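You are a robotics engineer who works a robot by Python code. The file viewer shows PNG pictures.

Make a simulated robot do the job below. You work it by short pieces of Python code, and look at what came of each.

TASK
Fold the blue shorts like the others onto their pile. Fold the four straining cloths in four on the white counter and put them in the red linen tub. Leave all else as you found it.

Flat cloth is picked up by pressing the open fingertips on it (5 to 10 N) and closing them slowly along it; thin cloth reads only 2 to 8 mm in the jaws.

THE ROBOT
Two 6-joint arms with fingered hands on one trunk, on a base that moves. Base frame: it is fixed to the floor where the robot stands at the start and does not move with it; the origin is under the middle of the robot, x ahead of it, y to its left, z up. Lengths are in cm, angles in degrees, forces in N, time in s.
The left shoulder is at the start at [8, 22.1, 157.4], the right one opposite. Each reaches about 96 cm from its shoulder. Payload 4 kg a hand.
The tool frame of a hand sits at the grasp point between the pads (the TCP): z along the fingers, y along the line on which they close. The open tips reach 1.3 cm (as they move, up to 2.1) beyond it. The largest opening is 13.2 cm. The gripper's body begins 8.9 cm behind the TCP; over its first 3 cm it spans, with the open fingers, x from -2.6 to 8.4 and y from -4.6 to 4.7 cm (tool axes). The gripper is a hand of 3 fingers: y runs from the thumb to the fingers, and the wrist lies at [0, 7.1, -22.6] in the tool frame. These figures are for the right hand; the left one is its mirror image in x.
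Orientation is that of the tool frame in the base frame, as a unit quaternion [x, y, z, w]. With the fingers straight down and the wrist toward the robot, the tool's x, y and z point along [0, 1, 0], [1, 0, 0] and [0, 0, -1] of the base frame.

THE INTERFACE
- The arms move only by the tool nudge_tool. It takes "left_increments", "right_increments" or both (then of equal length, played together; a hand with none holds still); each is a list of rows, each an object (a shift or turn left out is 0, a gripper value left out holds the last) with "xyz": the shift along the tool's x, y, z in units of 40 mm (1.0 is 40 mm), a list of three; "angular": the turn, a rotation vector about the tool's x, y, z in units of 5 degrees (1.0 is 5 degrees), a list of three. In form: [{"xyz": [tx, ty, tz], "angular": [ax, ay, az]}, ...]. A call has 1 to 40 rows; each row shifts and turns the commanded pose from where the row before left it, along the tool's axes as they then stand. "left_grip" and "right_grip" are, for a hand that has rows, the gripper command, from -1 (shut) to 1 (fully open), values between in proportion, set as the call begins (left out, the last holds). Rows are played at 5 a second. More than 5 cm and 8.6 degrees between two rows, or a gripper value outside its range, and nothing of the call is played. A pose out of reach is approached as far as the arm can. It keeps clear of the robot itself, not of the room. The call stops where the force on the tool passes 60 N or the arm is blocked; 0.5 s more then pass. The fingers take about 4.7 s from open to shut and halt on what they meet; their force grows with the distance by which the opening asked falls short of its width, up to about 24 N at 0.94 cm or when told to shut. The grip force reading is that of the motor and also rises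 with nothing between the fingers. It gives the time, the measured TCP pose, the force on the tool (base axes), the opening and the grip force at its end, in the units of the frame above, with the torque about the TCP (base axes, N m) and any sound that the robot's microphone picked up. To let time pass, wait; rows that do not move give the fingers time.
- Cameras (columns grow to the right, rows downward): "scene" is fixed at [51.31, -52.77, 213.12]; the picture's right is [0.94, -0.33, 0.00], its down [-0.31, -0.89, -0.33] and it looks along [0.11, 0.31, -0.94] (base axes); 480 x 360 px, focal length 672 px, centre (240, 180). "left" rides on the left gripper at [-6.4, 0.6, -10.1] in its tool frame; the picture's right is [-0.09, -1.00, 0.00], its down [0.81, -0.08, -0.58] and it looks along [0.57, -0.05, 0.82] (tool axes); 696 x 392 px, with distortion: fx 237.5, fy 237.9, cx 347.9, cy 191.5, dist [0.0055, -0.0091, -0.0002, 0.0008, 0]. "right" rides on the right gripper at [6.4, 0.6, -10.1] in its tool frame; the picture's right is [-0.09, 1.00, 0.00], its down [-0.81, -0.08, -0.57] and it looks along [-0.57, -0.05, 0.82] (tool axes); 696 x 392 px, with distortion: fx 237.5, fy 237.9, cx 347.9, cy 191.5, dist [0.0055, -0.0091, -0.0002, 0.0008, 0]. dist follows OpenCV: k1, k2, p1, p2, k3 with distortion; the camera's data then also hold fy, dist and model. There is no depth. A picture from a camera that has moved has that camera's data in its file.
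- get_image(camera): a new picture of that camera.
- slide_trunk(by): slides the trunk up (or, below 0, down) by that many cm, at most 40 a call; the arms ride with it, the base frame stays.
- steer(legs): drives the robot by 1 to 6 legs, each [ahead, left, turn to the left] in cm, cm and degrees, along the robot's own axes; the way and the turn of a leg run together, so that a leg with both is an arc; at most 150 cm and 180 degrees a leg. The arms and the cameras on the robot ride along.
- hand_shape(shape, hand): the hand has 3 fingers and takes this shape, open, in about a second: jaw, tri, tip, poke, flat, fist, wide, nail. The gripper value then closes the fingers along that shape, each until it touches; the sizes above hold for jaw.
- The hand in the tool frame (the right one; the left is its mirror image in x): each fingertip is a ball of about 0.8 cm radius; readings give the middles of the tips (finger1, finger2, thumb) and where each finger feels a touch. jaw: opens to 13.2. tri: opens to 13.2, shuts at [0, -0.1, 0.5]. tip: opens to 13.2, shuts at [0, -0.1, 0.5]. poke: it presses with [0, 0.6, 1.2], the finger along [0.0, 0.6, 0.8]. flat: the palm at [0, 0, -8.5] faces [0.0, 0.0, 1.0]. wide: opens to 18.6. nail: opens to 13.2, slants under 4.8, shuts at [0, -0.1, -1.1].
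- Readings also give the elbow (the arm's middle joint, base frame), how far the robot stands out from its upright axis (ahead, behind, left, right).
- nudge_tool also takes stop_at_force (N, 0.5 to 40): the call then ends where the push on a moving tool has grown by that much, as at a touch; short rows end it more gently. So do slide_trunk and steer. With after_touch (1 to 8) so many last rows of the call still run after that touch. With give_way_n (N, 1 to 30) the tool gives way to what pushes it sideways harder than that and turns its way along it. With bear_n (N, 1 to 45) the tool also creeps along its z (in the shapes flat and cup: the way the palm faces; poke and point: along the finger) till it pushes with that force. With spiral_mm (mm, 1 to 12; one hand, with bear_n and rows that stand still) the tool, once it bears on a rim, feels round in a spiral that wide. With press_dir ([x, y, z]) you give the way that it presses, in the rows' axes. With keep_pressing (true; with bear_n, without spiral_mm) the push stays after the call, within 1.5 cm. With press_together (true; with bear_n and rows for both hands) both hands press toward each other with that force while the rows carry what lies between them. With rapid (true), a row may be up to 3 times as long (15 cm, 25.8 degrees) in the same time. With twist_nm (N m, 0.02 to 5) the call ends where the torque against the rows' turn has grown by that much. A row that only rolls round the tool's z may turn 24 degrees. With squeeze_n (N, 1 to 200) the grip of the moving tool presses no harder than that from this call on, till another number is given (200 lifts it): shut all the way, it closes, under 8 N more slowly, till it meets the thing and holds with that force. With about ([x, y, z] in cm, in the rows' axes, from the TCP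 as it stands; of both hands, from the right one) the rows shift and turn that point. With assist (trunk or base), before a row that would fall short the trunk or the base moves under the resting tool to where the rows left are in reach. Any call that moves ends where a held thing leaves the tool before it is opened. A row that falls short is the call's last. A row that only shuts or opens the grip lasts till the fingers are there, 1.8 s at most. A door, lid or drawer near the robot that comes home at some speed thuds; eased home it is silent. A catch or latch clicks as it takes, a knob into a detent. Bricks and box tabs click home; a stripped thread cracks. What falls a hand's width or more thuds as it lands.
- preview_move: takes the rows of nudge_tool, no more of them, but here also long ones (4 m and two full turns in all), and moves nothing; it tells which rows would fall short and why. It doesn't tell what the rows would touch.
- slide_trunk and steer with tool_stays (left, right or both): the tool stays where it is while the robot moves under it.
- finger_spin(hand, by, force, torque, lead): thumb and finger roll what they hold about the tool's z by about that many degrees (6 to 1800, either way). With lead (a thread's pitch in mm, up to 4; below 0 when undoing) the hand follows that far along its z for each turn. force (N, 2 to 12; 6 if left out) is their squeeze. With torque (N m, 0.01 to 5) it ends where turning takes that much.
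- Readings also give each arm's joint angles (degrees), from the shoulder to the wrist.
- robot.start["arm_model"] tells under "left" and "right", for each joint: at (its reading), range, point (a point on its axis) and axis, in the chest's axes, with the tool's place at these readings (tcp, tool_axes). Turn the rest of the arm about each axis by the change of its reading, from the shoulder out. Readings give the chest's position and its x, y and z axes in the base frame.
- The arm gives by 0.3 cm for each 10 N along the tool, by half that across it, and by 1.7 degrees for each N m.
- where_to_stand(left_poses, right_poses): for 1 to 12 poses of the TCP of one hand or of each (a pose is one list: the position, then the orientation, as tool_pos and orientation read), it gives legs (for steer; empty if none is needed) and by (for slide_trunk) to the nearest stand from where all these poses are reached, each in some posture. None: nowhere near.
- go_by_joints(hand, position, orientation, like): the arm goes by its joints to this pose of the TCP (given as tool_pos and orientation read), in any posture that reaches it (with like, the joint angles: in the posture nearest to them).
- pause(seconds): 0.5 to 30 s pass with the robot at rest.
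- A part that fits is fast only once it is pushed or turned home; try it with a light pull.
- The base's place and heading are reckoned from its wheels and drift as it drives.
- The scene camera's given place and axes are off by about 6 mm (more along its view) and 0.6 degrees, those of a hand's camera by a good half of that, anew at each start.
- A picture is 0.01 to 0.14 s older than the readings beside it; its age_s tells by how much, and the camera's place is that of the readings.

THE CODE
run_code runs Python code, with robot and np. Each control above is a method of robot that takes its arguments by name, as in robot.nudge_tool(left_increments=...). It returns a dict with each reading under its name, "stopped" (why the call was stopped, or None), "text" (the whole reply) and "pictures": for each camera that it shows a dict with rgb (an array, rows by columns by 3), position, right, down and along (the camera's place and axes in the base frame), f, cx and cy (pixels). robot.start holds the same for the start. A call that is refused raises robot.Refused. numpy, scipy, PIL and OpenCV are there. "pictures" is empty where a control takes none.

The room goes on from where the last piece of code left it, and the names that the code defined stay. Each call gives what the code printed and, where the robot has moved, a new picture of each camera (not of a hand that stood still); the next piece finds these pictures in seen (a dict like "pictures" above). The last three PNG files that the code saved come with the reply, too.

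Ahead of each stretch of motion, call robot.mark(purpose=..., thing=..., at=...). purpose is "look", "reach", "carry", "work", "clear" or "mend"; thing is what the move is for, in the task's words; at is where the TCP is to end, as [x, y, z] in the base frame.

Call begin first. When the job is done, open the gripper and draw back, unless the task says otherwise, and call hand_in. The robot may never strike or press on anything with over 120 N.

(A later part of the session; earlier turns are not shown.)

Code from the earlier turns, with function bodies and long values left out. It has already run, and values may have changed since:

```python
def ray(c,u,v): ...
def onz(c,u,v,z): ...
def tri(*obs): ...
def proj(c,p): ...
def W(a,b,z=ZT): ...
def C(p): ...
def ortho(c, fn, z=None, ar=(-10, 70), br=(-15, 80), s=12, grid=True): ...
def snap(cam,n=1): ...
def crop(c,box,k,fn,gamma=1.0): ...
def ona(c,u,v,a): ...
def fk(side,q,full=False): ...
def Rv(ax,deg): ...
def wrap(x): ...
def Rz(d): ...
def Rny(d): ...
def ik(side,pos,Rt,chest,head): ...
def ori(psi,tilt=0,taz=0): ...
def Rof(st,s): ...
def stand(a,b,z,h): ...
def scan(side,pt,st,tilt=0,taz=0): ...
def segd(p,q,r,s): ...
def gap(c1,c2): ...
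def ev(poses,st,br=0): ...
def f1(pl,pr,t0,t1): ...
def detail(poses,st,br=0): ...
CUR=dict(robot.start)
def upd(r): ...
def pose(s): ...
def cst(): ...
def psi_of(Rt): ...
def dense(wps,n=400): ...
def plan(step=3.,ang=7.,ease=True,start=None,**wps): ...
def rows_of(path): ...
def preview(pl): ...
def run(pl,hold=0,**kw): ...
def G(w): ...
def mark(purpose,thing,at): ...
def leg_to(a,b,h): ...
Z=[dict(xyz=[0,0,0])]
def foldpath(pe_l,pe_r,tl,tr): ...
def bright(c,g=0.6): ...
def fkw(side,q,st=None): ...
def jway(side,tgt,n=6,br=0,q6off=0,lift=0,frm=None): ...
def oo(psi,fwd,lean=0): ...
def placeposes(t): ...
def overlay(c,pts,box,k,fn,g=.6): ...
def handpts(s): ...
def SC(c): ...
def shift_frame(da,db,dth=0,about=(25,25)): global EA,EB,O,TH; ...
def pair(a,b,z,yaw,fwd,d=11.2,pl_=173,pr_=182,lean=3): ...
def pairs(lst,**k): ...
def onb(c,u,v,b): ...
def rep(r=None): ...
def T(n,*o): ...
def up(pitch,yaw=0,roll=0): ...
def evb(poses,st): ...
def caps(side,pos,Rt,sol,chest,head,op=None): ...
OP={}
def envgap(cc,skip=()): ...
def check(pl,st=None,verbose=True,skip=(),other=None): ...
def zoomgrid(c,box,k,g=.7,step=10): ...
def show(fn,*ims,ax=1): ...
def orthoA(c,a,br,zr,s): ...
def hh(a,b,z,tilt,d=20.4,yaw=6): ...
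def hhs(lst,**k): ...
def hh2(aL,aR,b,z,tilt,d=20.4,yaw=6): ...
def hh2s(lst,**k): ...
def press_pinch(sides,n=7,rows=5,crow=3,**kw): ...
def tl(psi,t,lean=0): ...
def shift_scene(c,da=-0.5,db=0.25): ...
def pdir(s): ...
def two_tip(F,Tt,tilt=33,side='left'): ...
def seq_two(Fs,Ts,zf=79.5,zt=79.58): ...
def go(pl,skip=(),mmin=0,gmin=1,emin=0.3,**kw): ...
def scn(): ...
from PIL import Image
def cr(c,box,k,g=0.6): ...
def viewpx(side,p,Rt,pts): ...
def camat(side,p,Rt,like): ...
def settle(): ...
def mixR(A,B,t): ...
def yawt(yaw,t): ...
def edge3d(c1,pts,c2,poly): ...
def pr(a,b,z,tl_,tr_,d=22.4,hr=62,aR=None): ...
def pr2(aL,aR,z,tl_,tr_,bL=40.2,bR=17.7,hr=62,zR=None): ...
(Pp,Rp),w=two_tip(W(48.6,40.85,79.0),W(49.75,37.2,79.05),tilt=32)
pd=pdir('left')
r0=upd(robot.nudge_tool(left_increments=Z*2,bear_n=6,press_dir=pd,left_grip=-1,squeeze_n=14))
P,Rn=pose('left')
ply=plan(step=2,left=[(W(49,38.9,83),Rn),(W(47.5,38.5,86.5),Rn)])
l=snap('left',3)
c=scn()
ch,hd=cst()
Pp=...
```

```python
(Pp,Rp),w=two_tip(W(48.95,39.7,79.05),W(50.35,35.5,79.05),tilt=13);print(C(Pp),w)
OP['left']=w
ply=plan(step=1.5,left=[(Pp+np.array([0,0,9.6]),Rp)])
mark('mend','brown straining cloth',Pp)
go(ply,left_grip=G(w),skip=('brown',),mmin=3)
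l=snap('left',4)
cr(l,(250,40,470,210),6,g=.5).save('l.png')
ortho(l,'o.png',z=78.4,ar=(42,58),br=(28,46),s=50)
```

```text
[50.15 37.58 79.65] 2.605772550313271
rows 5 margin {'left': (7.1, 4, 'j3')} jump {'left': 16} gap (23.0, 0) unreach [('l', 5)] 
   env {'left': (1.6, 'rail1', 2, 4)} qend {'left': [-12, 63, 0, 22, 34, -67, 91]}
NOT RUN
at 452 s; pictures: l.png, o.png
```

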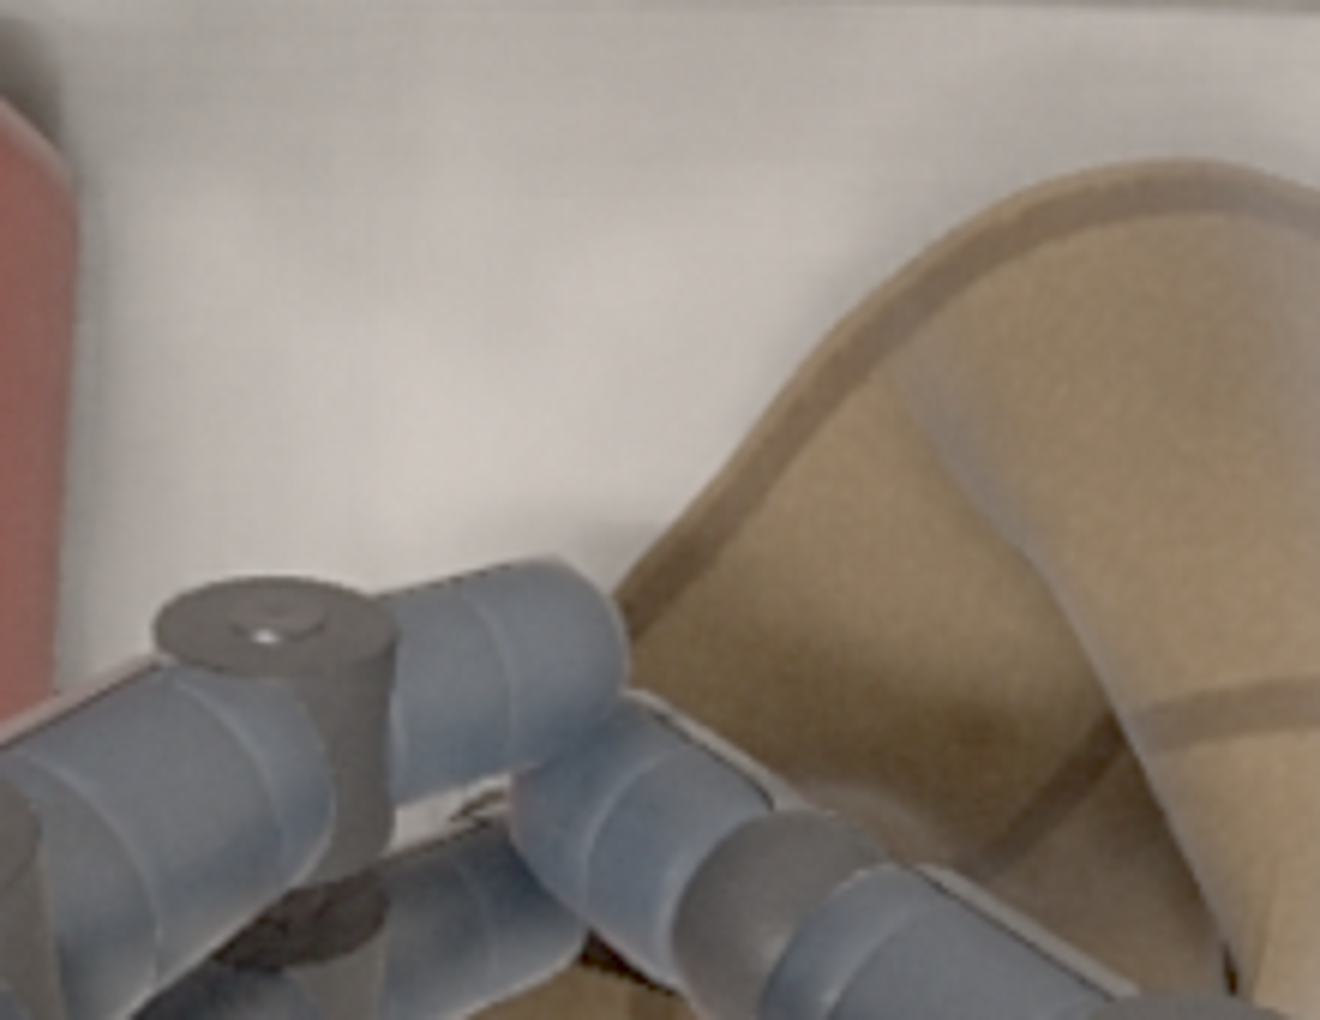

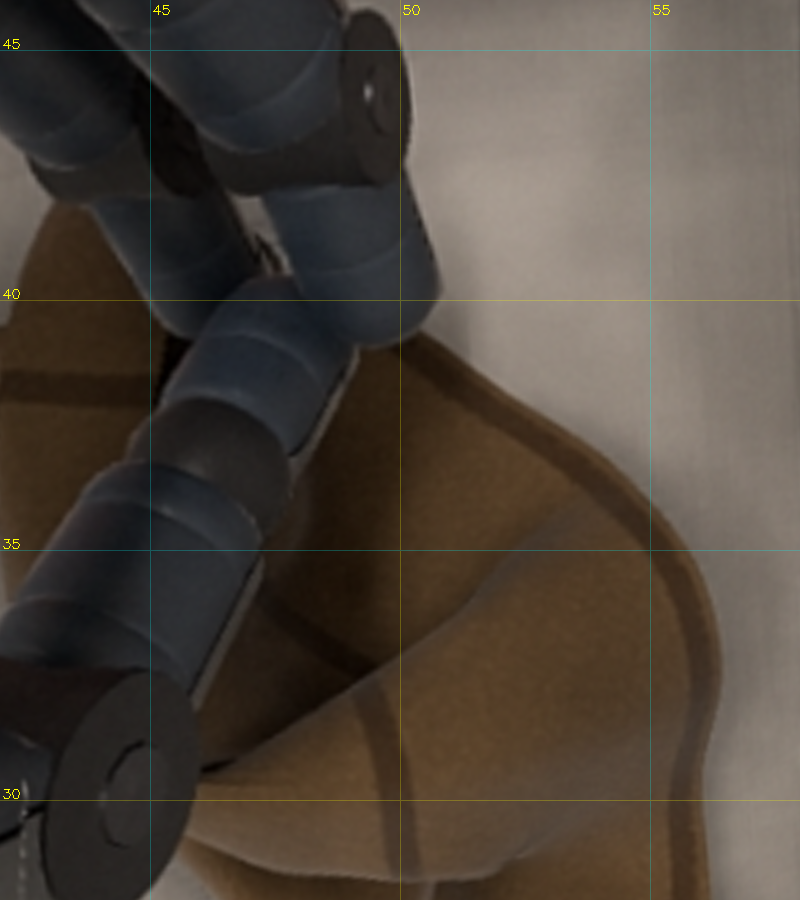

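```python
r0=upd(robot.slide_trunk(by=-6,tool_stays='both'));rep(r0)
(Pp,Rp),w=two_tip(W(48.9,39.5,79.05),W(50.3,35.3,79.05),tilt=19);print(C(Pp),w)
ply=plan(step=1.5,left=[(Pp+W(-.6,0,5)-W(0,0,0),Rp),(Pp+np.array([0,0,2.5]),Rp)])
go(ply,left_grip=G(w),skip=('brown',),mmin=3)
l=snap('left',4)
cr(l,(250,70,470,240),6,g=.5).save('l.png')
ortho(l,'o.png',z=78.4,ar=(42,58),br=(28,46),s=50)
```

```text
l C [47.4  38.34 86.08] psi 92 z [ 0.48  0.16 -0.86] F [-1.7  1.6 -0.6] w 0.0 gf 3.0 q [-14.3, 41.5, 0.0, 67.7, 24.3, -77.3, 94.8]
r C [24.55 14.01 83.19] psi -118 z [ 0.34  0.63 -0.7 ] F [ 0.7  0.5 -1.7] w 1.64 gf 0.0 q [24.8, 5.8, 0.0, 100.8, 85.1, -88.0, 106.4]
t 456.1 chest [-30.85  34.97 124.8 ] head 0.1
[50.04 37.36 79.69] 2.605772550313279
rows 5 margin {'left': (13.7, 5, 'j3')} jump {'left': 12} gap (23.0, 0) unreach [] 
   env {'left': (2.5, 'table', 9, 5)} qend {'left': [-13, 59, 0, 29, 32, -66, 92]}
l C [50.09 37.38 82.09] psi 94 z [ 0.28  0.11 -0.95] F [-1.5  0.8  0.1] w 2.61 gf 0.1 q [-12.7, 56.9, 0.0, 34.5, 31.1, -69.0, 94.0]
r C [24.55 14.01 83.15] psi -118 z [ 0.34  0.63 -0.7 ] F [ 0.7  0.2 -1.7] w 1.64 gf 0.1 q [24.8, 5.7, 0.0, 100.8, 85.1, -88.0, 106.4]
t 457.8 chest [-30.81  34.97 124.8 ] head 0.1
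at 458 s; pictures: scene, left, l.png, o.png
```

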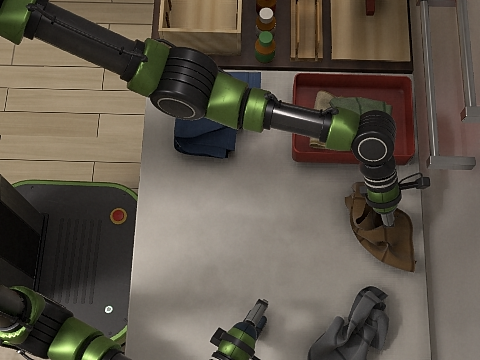

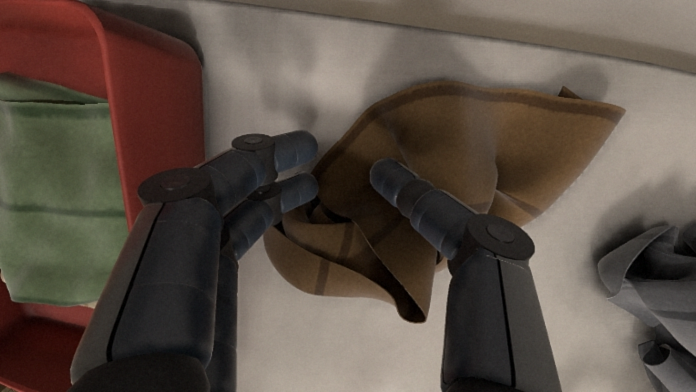

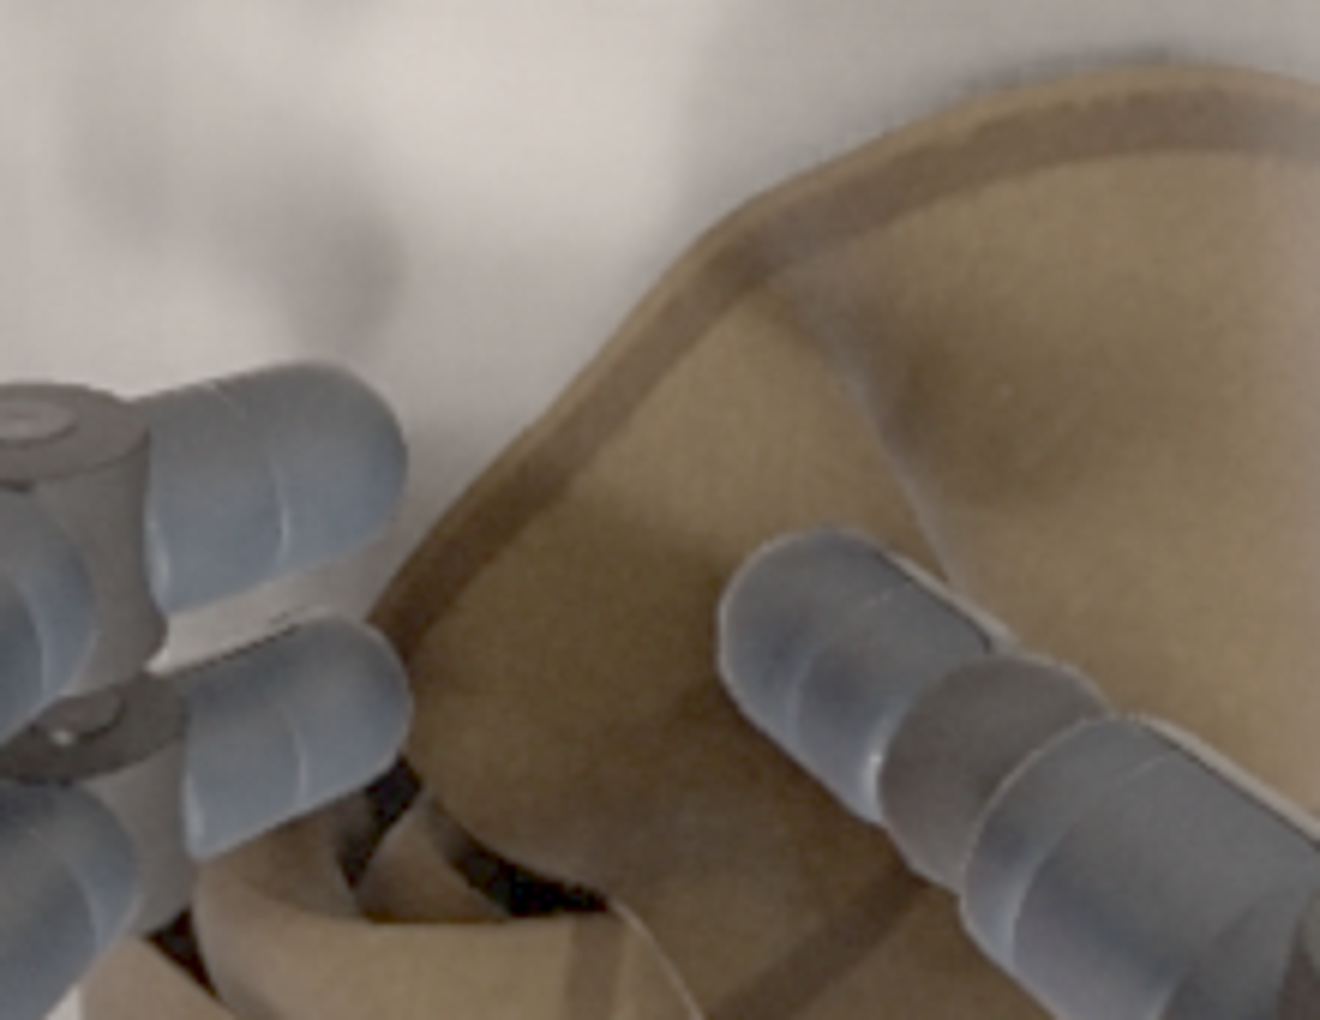

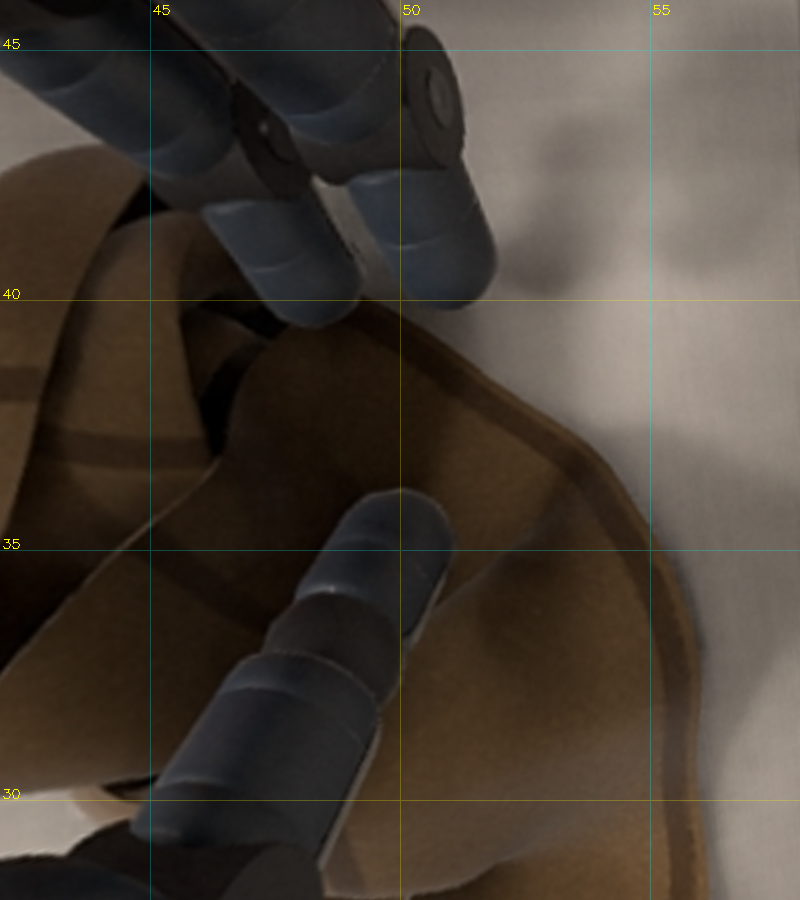

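```python
ply=plan(step=1.2,left=[(Pp+np.array([0,0,.5]),Rp)])
go(ply,skip=('brown','table'))
pd=pdir('left')
r0=upd(robot.nudge_tool(left_increments=Z*4,bear_n=7,press_dir=pd));rep(r0);print(CUR['left_touch'])
P,Rn=pose('left');print([C(P+Rn@np.array(v)) for v in CUR['left_fingertips']])
```

```text
rows 3 margin {'left': (5.5, 3, 'j3')} jump {'left': 3} gap (25.1, 3) unreach [] 
   env {'left': (2.4, 'wall', 3, 1)} qend {'left': [-13, 62, 0, 21, 34, -62, 89]}
l C [50.08 37.37 80.23] psi 94 z [ 0.29  0.11 -0.95] F [-1.5  0.7  0.3] w 2.61 gf 0.1 q [-12.8, 57.8, 0.0, 29.5, 32.0, -65.5, 91.6]
r C [24.55 14.01 83.15] psi -118 z [ 0.34  0.63 -0.7 ] F [ 0.5  0.4 -1.8] w 1.64 gf 0.1 q [24.8, 5.7, 0.0, 100.8, 85.1, -88.0, 106.4]
t 459.3 chest [-30.81  34.98 124.8 ] head 0.1
!! left_touch: [-, [1.63, 1.94, 1.42], [0.47, -2.21, 1.38]]
l C [50.06 37.26 79.66] psi 93 z [ 0.29  0.1  -0.95] F [-3.9  0.1  9.7] w 2.65 gf 0.0 q [-12.6, 59.0, 0.0, 25.9, 33.3, -63.6, 89.5]
r C [24.49 14.   83.19] psi -118 z [ 0.34  0.63 -0.7 ] F [ 0.5  0.2 -1.4] w 1.64 gf 0.0 q [24.8, 5.8, 0.0, 100.6, 85.1, -88.0, 106.3]
t 460.7 chest [-31.    34.96 124.81] head 0.1
[None, [1.63, 1.94, 1.42], [0.47, -2.21, 1.38]]
[array([51.21, 39.5 , 79.72]), array([48.92, 39.33, 79.01]), array([50.33, 35.26, 79.19])]
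at 461 s; pictures: scene, left
```

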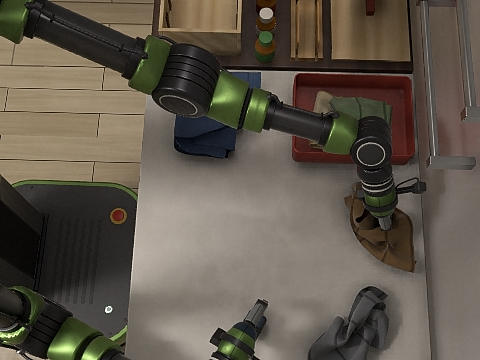

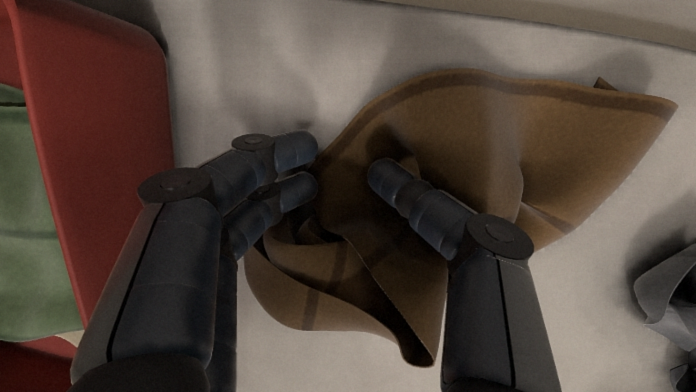

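```python
r0=upd(robot.nudge_tool(left_increments=[dict(xyz=[0,0,0],angular=[-0.2,0,0])]*5+Z*2,bear_n=7,press_dir=pd,left_grip=-1,squeeze_n=14));rep(r0)
print(CUR['left_fingertips'])
OP['left']=0.3
P,Rn=pose('left')
mark('work','brown straining cloth',W(33,32,113))
ply=plan(step=1.6,left=[(W(49.6,37.5,82),Rn),(W(48.8,37.5,84),oo(93,22,8))])
go(ply,skip=('brown','table'))
l=snap('left',3)
cr(l,(250,70,470,240),6,g=.5).save('l.png')
```

```text
!! left_touch: [-, [1.37, 0.36, 1.21], -]
l C [50.11 37.49 79.77] psi 94 z [ 0.28  0.19 -0.94] F [-1.7  3.1  7. ] w 0.0 gf 13.9 q [-14.3, 61.3, 0.0, 22.0, 27.0, -61.6, 92.9]
r C [24.58 14.03 83.19] psi -118 z [ 0.34  0.63 -0.7 ] F [ 0.3  0.2 -1.9] w 1.64 gf 0.1 q [24.7, 5.9, 0.0, 100.6, 85.1, -88.0, 106.4]
t 462.8 chest [-30.94  35.   124.8 ] head 0.1
[[-1.26, 0.4, 0.58], [1.2, 0.46, 0.56], [0.01, -0.32, 0.42]]
rows 5 margin {'left': (9.3, 2, 'j3')} jump {'left': 11} gap (23.9, 5) unreach [('l', 0), ('l', 1)] 
   env {'left': (2.7, 'wall', 3, 2)} qend {'left': [-14, 49, 0, 51, 27, -71, 98]}
NOT RUN
at 464 s; pictures: scene, left, l.png
```

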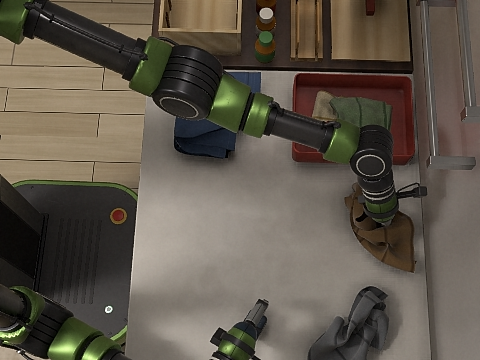

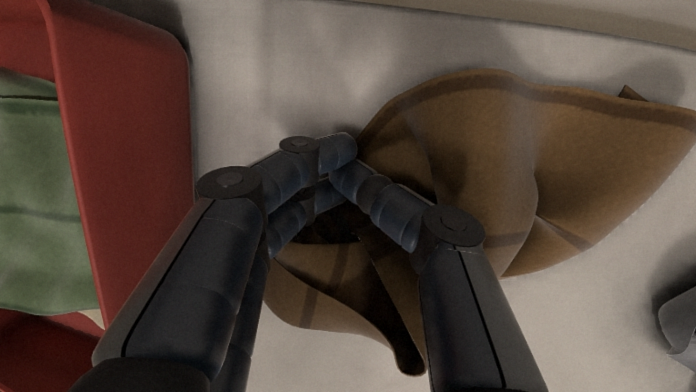

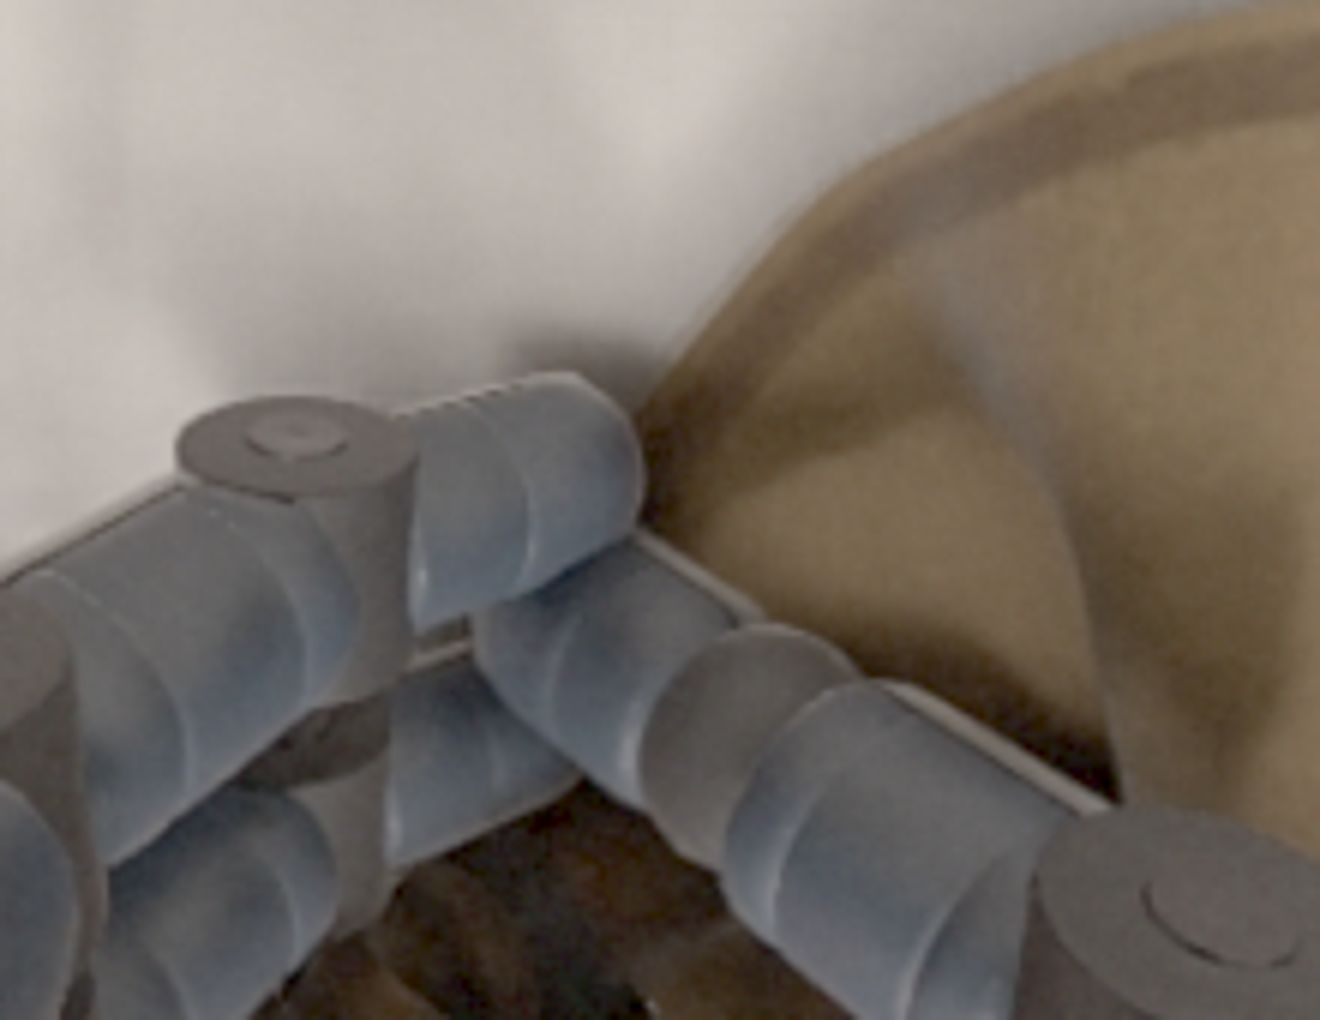

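```python
print(CUR['trunk travel left (down, up)'])
mark('mend','brown straining cloth',W(50,38,79.6))
P,Rn=pose('left')
run(plan(step=1.6,left=[(W(49.5,37.6,82),Rn),(W(48.5,38,85),oo(100,17,6))]),left_grip=G(3.0))
OP['left']=3
r0=upd(robot.slide_trunk(by=-7,tool_stays='both'));rep(r0)
l=snap('left',4)
ortho(l,'o.png',z=78.4,ar=(42,58),br=(28,46),s=50)
for psi in (120,130,140):
    check(plan(left=[(W(50,38,83),ori(psi)),(W(50,38,79.5),ori(psi))]),skip=('brown','table'))
```

```text
[-50.1, 33.9]
l C [48.38 37.89 84.53] psi 102 z [ 0.29  0.1  -0.95] F [-1.4  0.1 -0.5] w 2.96 gf 0.1 q [-12.8, 48.9, 0.0, 53.3, 28.7, -72.9, 106.4]
r C [24.61 14.01 83.18] psi -118 z [ 0.34  0.63 -0.7 ] F [ 0.5  0.6 -1.7] w 1.64 gf 0.2 q [24.8, 5.8, 0.0, 100.7, 85.1, -88.0, 106.4]
t 466.0 chest [-30.83  34.98 124.8 ] head 0.1
l C [48.41 37.91 84.59] psi 102 z [ 0.29  0.1  -0.95] F [-1.2  0.9 -0.4] w 2.96 gf 0.0 q [-12.8, 51.6, 0.0, 59.8, 27.7, -81.0, 110.8]
r C [24.62 13.96 83.27] psi -118 z [ 0.34  0.63 -0.7 ] F [ 0.7 -0.1 -1.7] w 1.64 gf 0.0 q [24.8, 8.7, 0.0, 109.1, 84.8, -89.0, 117.5]
t 467.6 chest [-30.82  34.97 118.02] head 0.1
rows 7 margin {'left': (15.8, 4, 'j3')} jump {'left': 9} gap (25.2, 0) unreach [('l', 5), ('l', 6), ('l', 7)] 
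   env {'left': (0.8, 'wall', 3, 4)} qend {'left': [-11, 66, 0, 31, 31, -70, 122]}
rows 8 margin {'left': (2.6, 8, 'j3')} jump {'left': 6} gap (25.2, 0) unreach [] 
   env {'left': (1.1, 'wall', 3, 6)} qend {'left': [-11, 69, 0, 18, 29, -56, 132]}
rows 9 margin {'left': (13.5, 9, 'j6')} jump {'left': 6} gap (25.2, 0) unreach [] 
   env {'left': (2.0, 'wall', 3, 5)} qend {'left': [-12, 63, 0, 29, 21, -57, 146]}
at 468 s; pictures: scene, left, o.png
```

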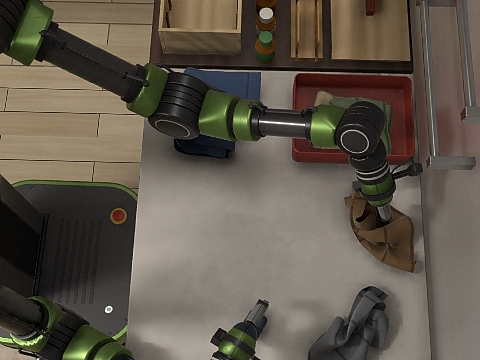

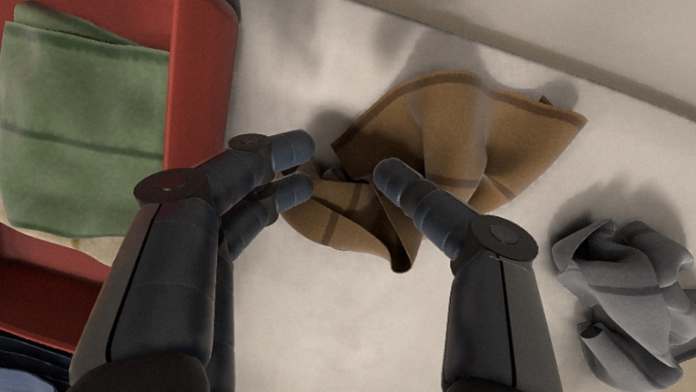

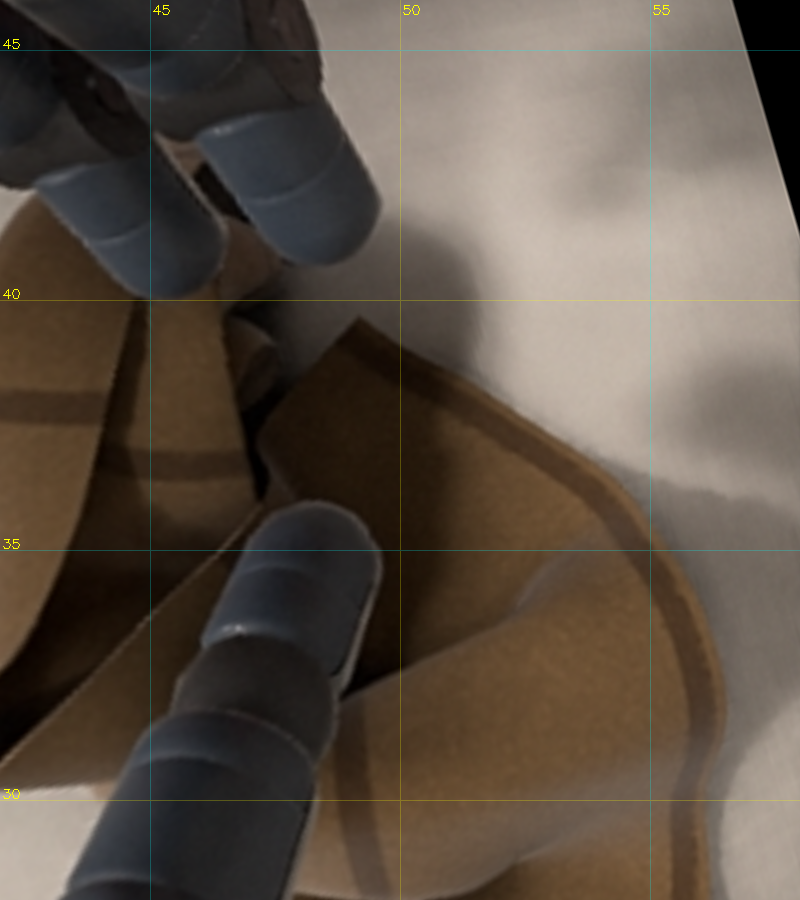

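```python
(Pp,Rp),w=two_tip(W(49.05,38.95,79.05),W(51.1,35.1,79.1),tilt=11);print(C(Pp),w)
OP['left']=w
ply=plan(step=1.5,left=[(Pp+np.array([0,0,3]),Rp),(Pp+np.array([0,0,.5]),Rp)])
if go(ply,left_grip=G(w),skip=('brown','table'),mmin=2):
    pd=pdir('left')
    r0=upd(robot.nudge_tool(left_increments=Z*4,bear_n=8,press_dir=pd));rep(r0);print(CUR['left_touch'])
    P,Rn=pose('left');print([C(P+Rn@np.array(v)) for v in CUR['left_fingertips']])
l=snap('left',3)
cr(l,(250,70,470,240),6,g=.5).save('l.png')
```

```text
[50.59 37.11 79.65] 2.5379708690486384
rows 6 margin {'left': (12.2, 3, 'j3')} jump {'left': 16} gap (25.2, 0) unreach [('l', 4), ('l', 5), ('l', 6)] 
   env {'left': (0.7, 'wall', 3, 3)} qend {'left': [-13, 67, 0, 27, 32, -71, 106]}
NOT RUN
at 468 s; pictures: l.png
```

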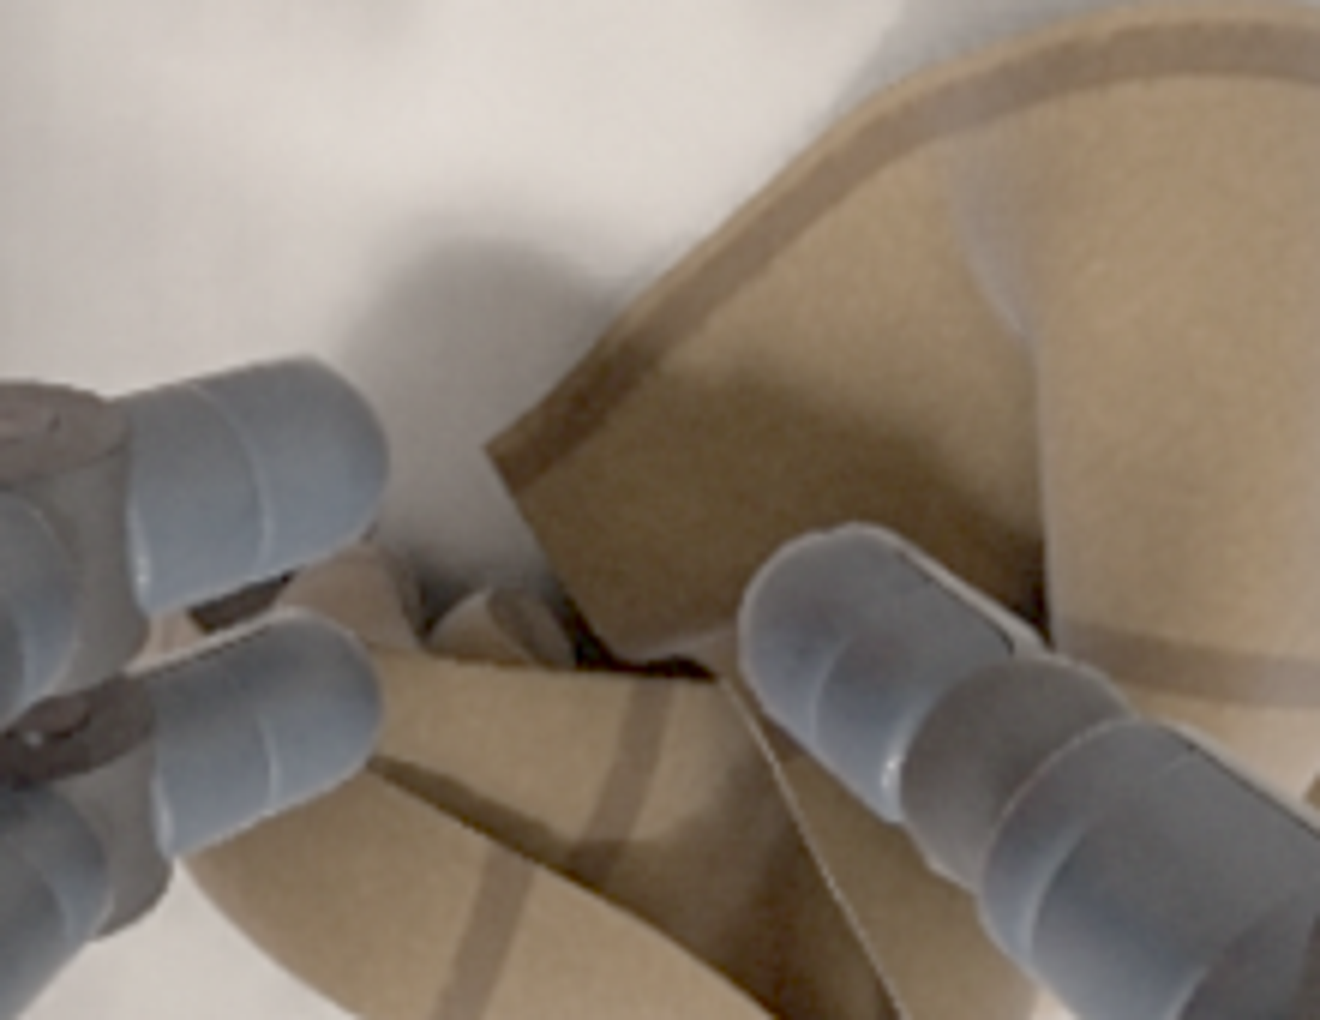

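```python
mark('work','brown straining cloth',W(33.5,37.5,80))
Rd=oo(102,4,0)
ply=plan(step=1.6,left=[(W(45.5,36.8,84.3),mixR(pose('left')[1],Rd,.7)),(W(44.5,36.3,82.4),Rd),(W(44.4,36.3,80.6),Rd)])
if go(ply,skip=('brown','table'),mmin=2):
    pd=pdir('left')
    r0=upd(robot.nudge_tool(left_increments=Z*2,bear_n=3,press_dir=pd));rep(r0)
    P,Rn=pose('left')
    ply=plan(step=1.6,left=[(P+W(-11,1.2,0)-W(0,0,0),Rn)])
    go(ply,skip=('brown','table'),mmin=2,bear_n=3,press_dir=pd)
l=snap('left',3);c=scn()
Image.fromarray(l['rgb']).resize((1392,784),Image.LANCZOS).save('l.png')
ortho(c,'o.png',z=79,ar=(22,60),br=(10,48),s=26)
```

```text
rows 6 margin {'left': (29.8, 3, 'j5')} jump {'left': 3} gap (23.4, 6) unreach [] 
   env {'left': (4.6, 'wall', 3, 1)} qend {'left': [-12, 53, 0, 51, 36, -83, 115]}
l C [44.42 36.29 80.55] psi 102 z [ 0.07 -0.   -1.  ] F [-0.5  0.3  0.3] w 2.96 gf 0.0 q [-12.0, 51.5, 0.0, 54.0, 35.4, -84.0, 115.7]
r C [24.59 14.01 83.2 ] psi -118 z [ 0.34  0.63 -0.7 ] F [ 0.4 -0.2 -1.7] w 1.64 gf 0.1 q [24.8, 8.6, 0.0, 109.0, 84.8, -89.0, 117.4]
t 469.2 chest [-30.84  34.98 118.04] head 0.1
l C [44.44 36.32 80.38] psi 102 z [ 0.07 -0.   -1.  ] F [-0.8  0.1  0.6] w 2.96 gf 0.1 q [-12.0, 51.4, 0.0, 53.9, 35.4, -83.8, 115.5]
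r C [24.59 14.01 83.19] psi -118 z [ 0.34  0.63 -0.7 ] F [ 0.2 -0.  -2. ] w 1.64 gf 0.1 q [24.8, 8.6, 0.0, 109.0, 84.8, -89.0, 117.4]
t 470.0 chest [-30.84  34.98 118.04] head 0.1
rows 9 margin {'left': (19.7, 9, 'j5')} jump {'left': 5} gap (17.6, 9) unreach [] 
   env {'left': (1.9, 'pile', 0, 7)} qend {'left': [-14, 33, 0, 87, 35, -95, 125]}
l C [33.42 37.45 79.66] psi 102 z [ 0.07  0.   -1.  ] F [0.9 0.1 3.9] w 2.96 gf 0.1 q [-13.2, 32.2, 0.0, 87.9, 34.8, -95.2, 124.9]
r C [24.59 14.01 83.19] psi -118 z [ 0.34  0.63 -0.7 ] F [ 0.4 -0.  -1.6] w 1.64 gf 0.1 q [24.8, 8.6, 0.0, 108.9, 84.8, -89.0, 117.3]
t 472.5 chest [-30.92  34.98 118.04] head 0.1
at 473 s; pictures: scene, left, l.png, o.png
```

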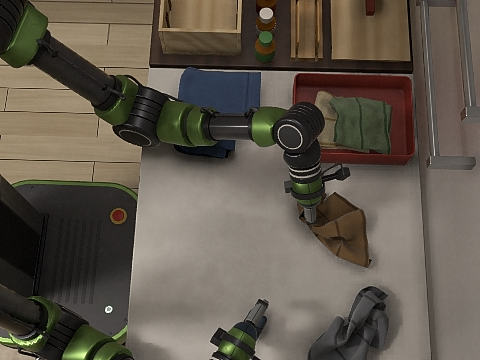

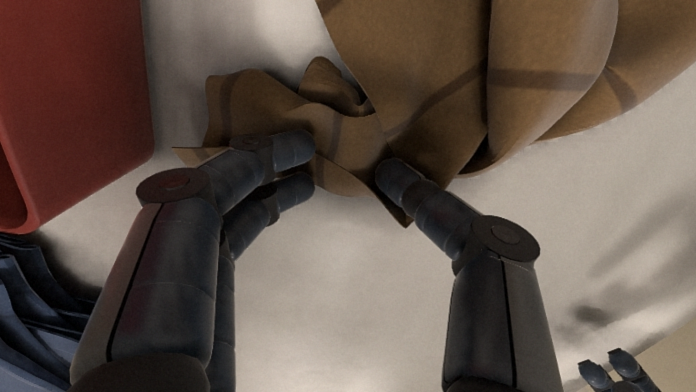

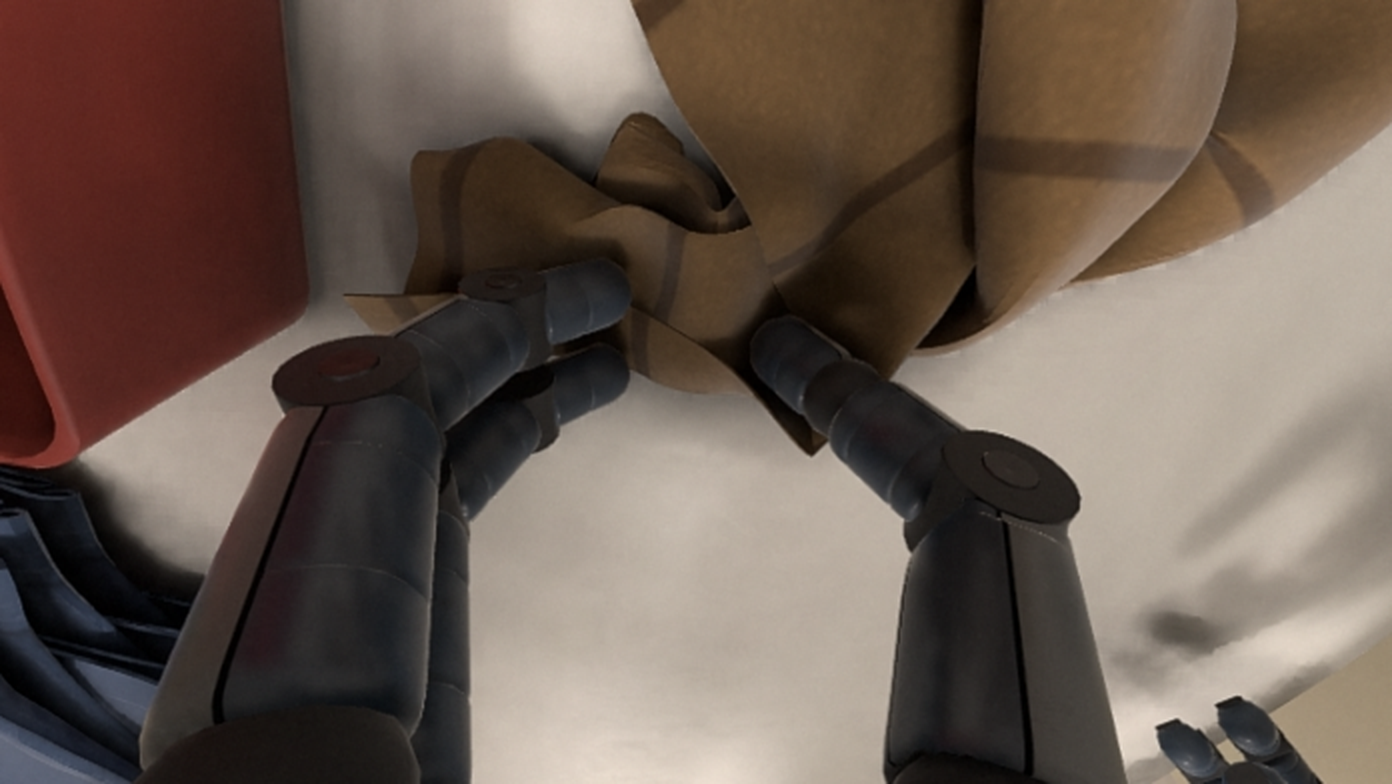

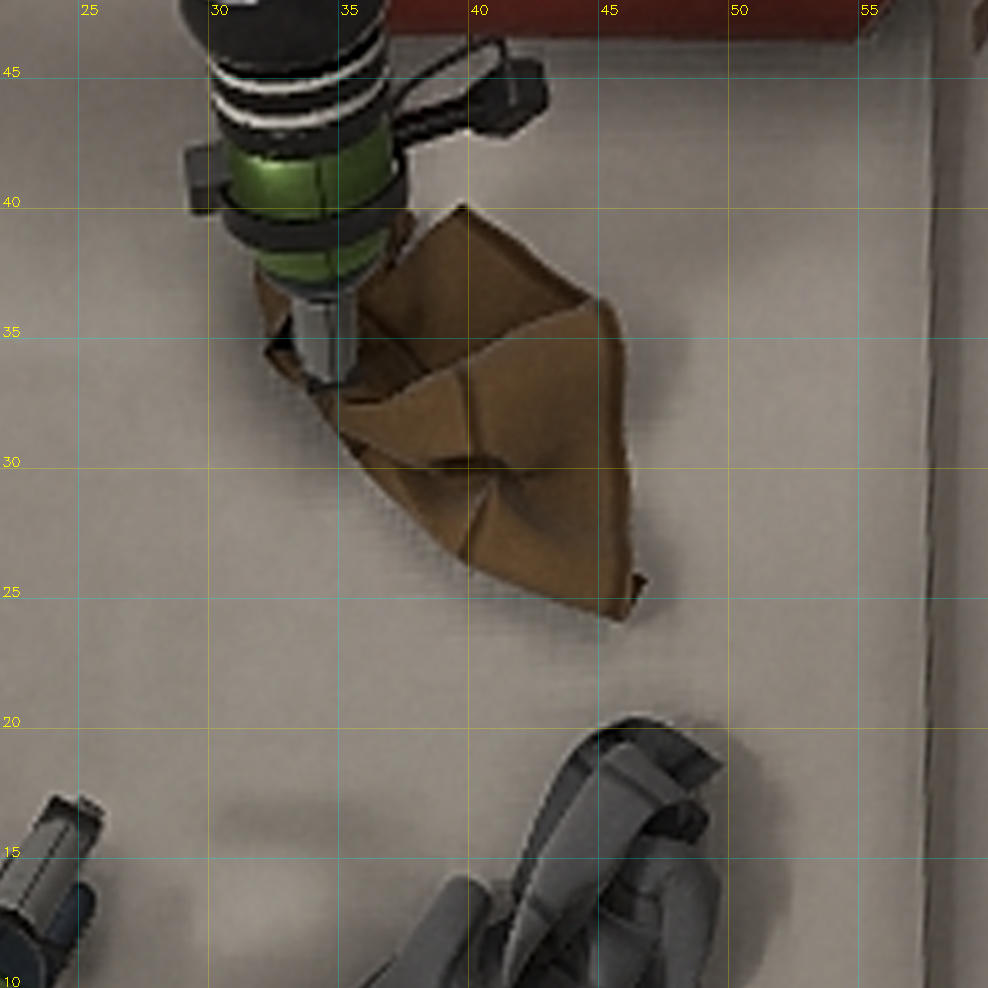

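```python
import inspect
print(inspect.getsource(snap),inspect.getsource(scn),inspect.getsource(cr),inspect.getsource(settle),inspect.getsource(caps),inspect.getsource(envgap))
sc=robot.get_image(camera='scene')['pictures']['scene']
rep()
ortho(sc,'o.png',z=78.5,ar=(10,60),br=(0,68),s=14)
Image.fromarray(sc['rgb']).resize((1440,1080),Image.BICUBIC).save('s.png')
lc=robot.get_image(camera='left')['pictures']['left']
Image.fromarray(lc['rgb']).resize((1392,784),Image.BICUBIC).save('l.png')
```

```text
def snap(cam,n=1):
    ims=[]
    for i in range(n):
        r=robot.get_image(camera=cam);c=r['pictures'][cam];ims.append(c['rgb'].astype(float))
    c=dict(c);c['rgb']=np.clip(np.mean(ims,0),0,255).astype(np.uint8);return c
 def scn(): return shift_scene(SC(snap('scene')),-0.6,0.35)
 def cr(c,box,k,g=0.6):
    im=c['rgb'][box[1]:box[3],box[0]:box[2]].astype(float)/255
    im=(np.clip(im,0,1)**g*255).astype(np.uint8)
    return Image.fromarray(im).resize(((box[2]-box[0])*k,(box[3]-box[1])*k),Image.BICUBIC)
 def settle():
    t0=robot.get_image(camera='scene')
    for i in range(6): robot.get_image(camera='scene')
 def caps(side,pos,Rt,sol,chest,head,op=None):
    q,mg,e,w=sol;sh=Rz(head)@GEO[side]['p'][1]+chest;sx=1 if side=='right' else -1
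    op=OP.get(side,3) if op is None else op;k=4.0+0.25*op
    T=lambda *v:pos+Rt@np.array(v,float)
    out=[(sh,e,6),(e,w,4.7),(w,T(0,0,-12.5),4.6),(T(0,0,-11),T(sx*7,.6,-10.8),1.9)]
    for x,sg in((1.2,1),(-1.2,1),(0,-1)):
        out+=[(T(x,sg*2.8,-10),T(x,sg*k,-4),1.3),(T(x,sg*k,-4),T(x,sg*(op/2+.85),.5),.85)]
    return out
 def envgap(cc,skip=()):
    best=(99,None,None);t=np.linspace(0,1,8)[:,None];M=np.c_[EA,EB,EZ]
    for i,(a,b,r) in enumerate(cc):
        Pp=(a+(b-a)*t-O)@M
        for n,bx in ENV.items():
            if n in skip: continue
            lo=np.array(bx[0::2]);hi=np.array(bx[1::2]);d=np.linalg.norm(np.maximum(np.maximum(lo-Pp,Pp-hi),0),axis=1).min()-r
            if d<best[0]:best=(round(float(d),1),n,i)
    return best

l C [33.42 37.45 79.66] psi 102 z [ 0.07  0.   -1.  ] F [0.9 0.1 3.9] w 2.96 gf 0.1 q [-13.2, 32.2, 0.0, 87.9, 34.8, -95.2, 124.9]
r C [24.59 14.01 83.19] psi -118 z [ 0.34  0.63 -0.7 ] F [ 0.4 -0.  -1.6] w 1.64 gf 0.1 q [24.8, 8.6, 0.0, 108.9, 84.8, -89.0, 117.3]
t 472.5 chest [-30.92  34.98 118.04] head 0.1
at 473 s; pictures: o.png, s.png, l.png
```

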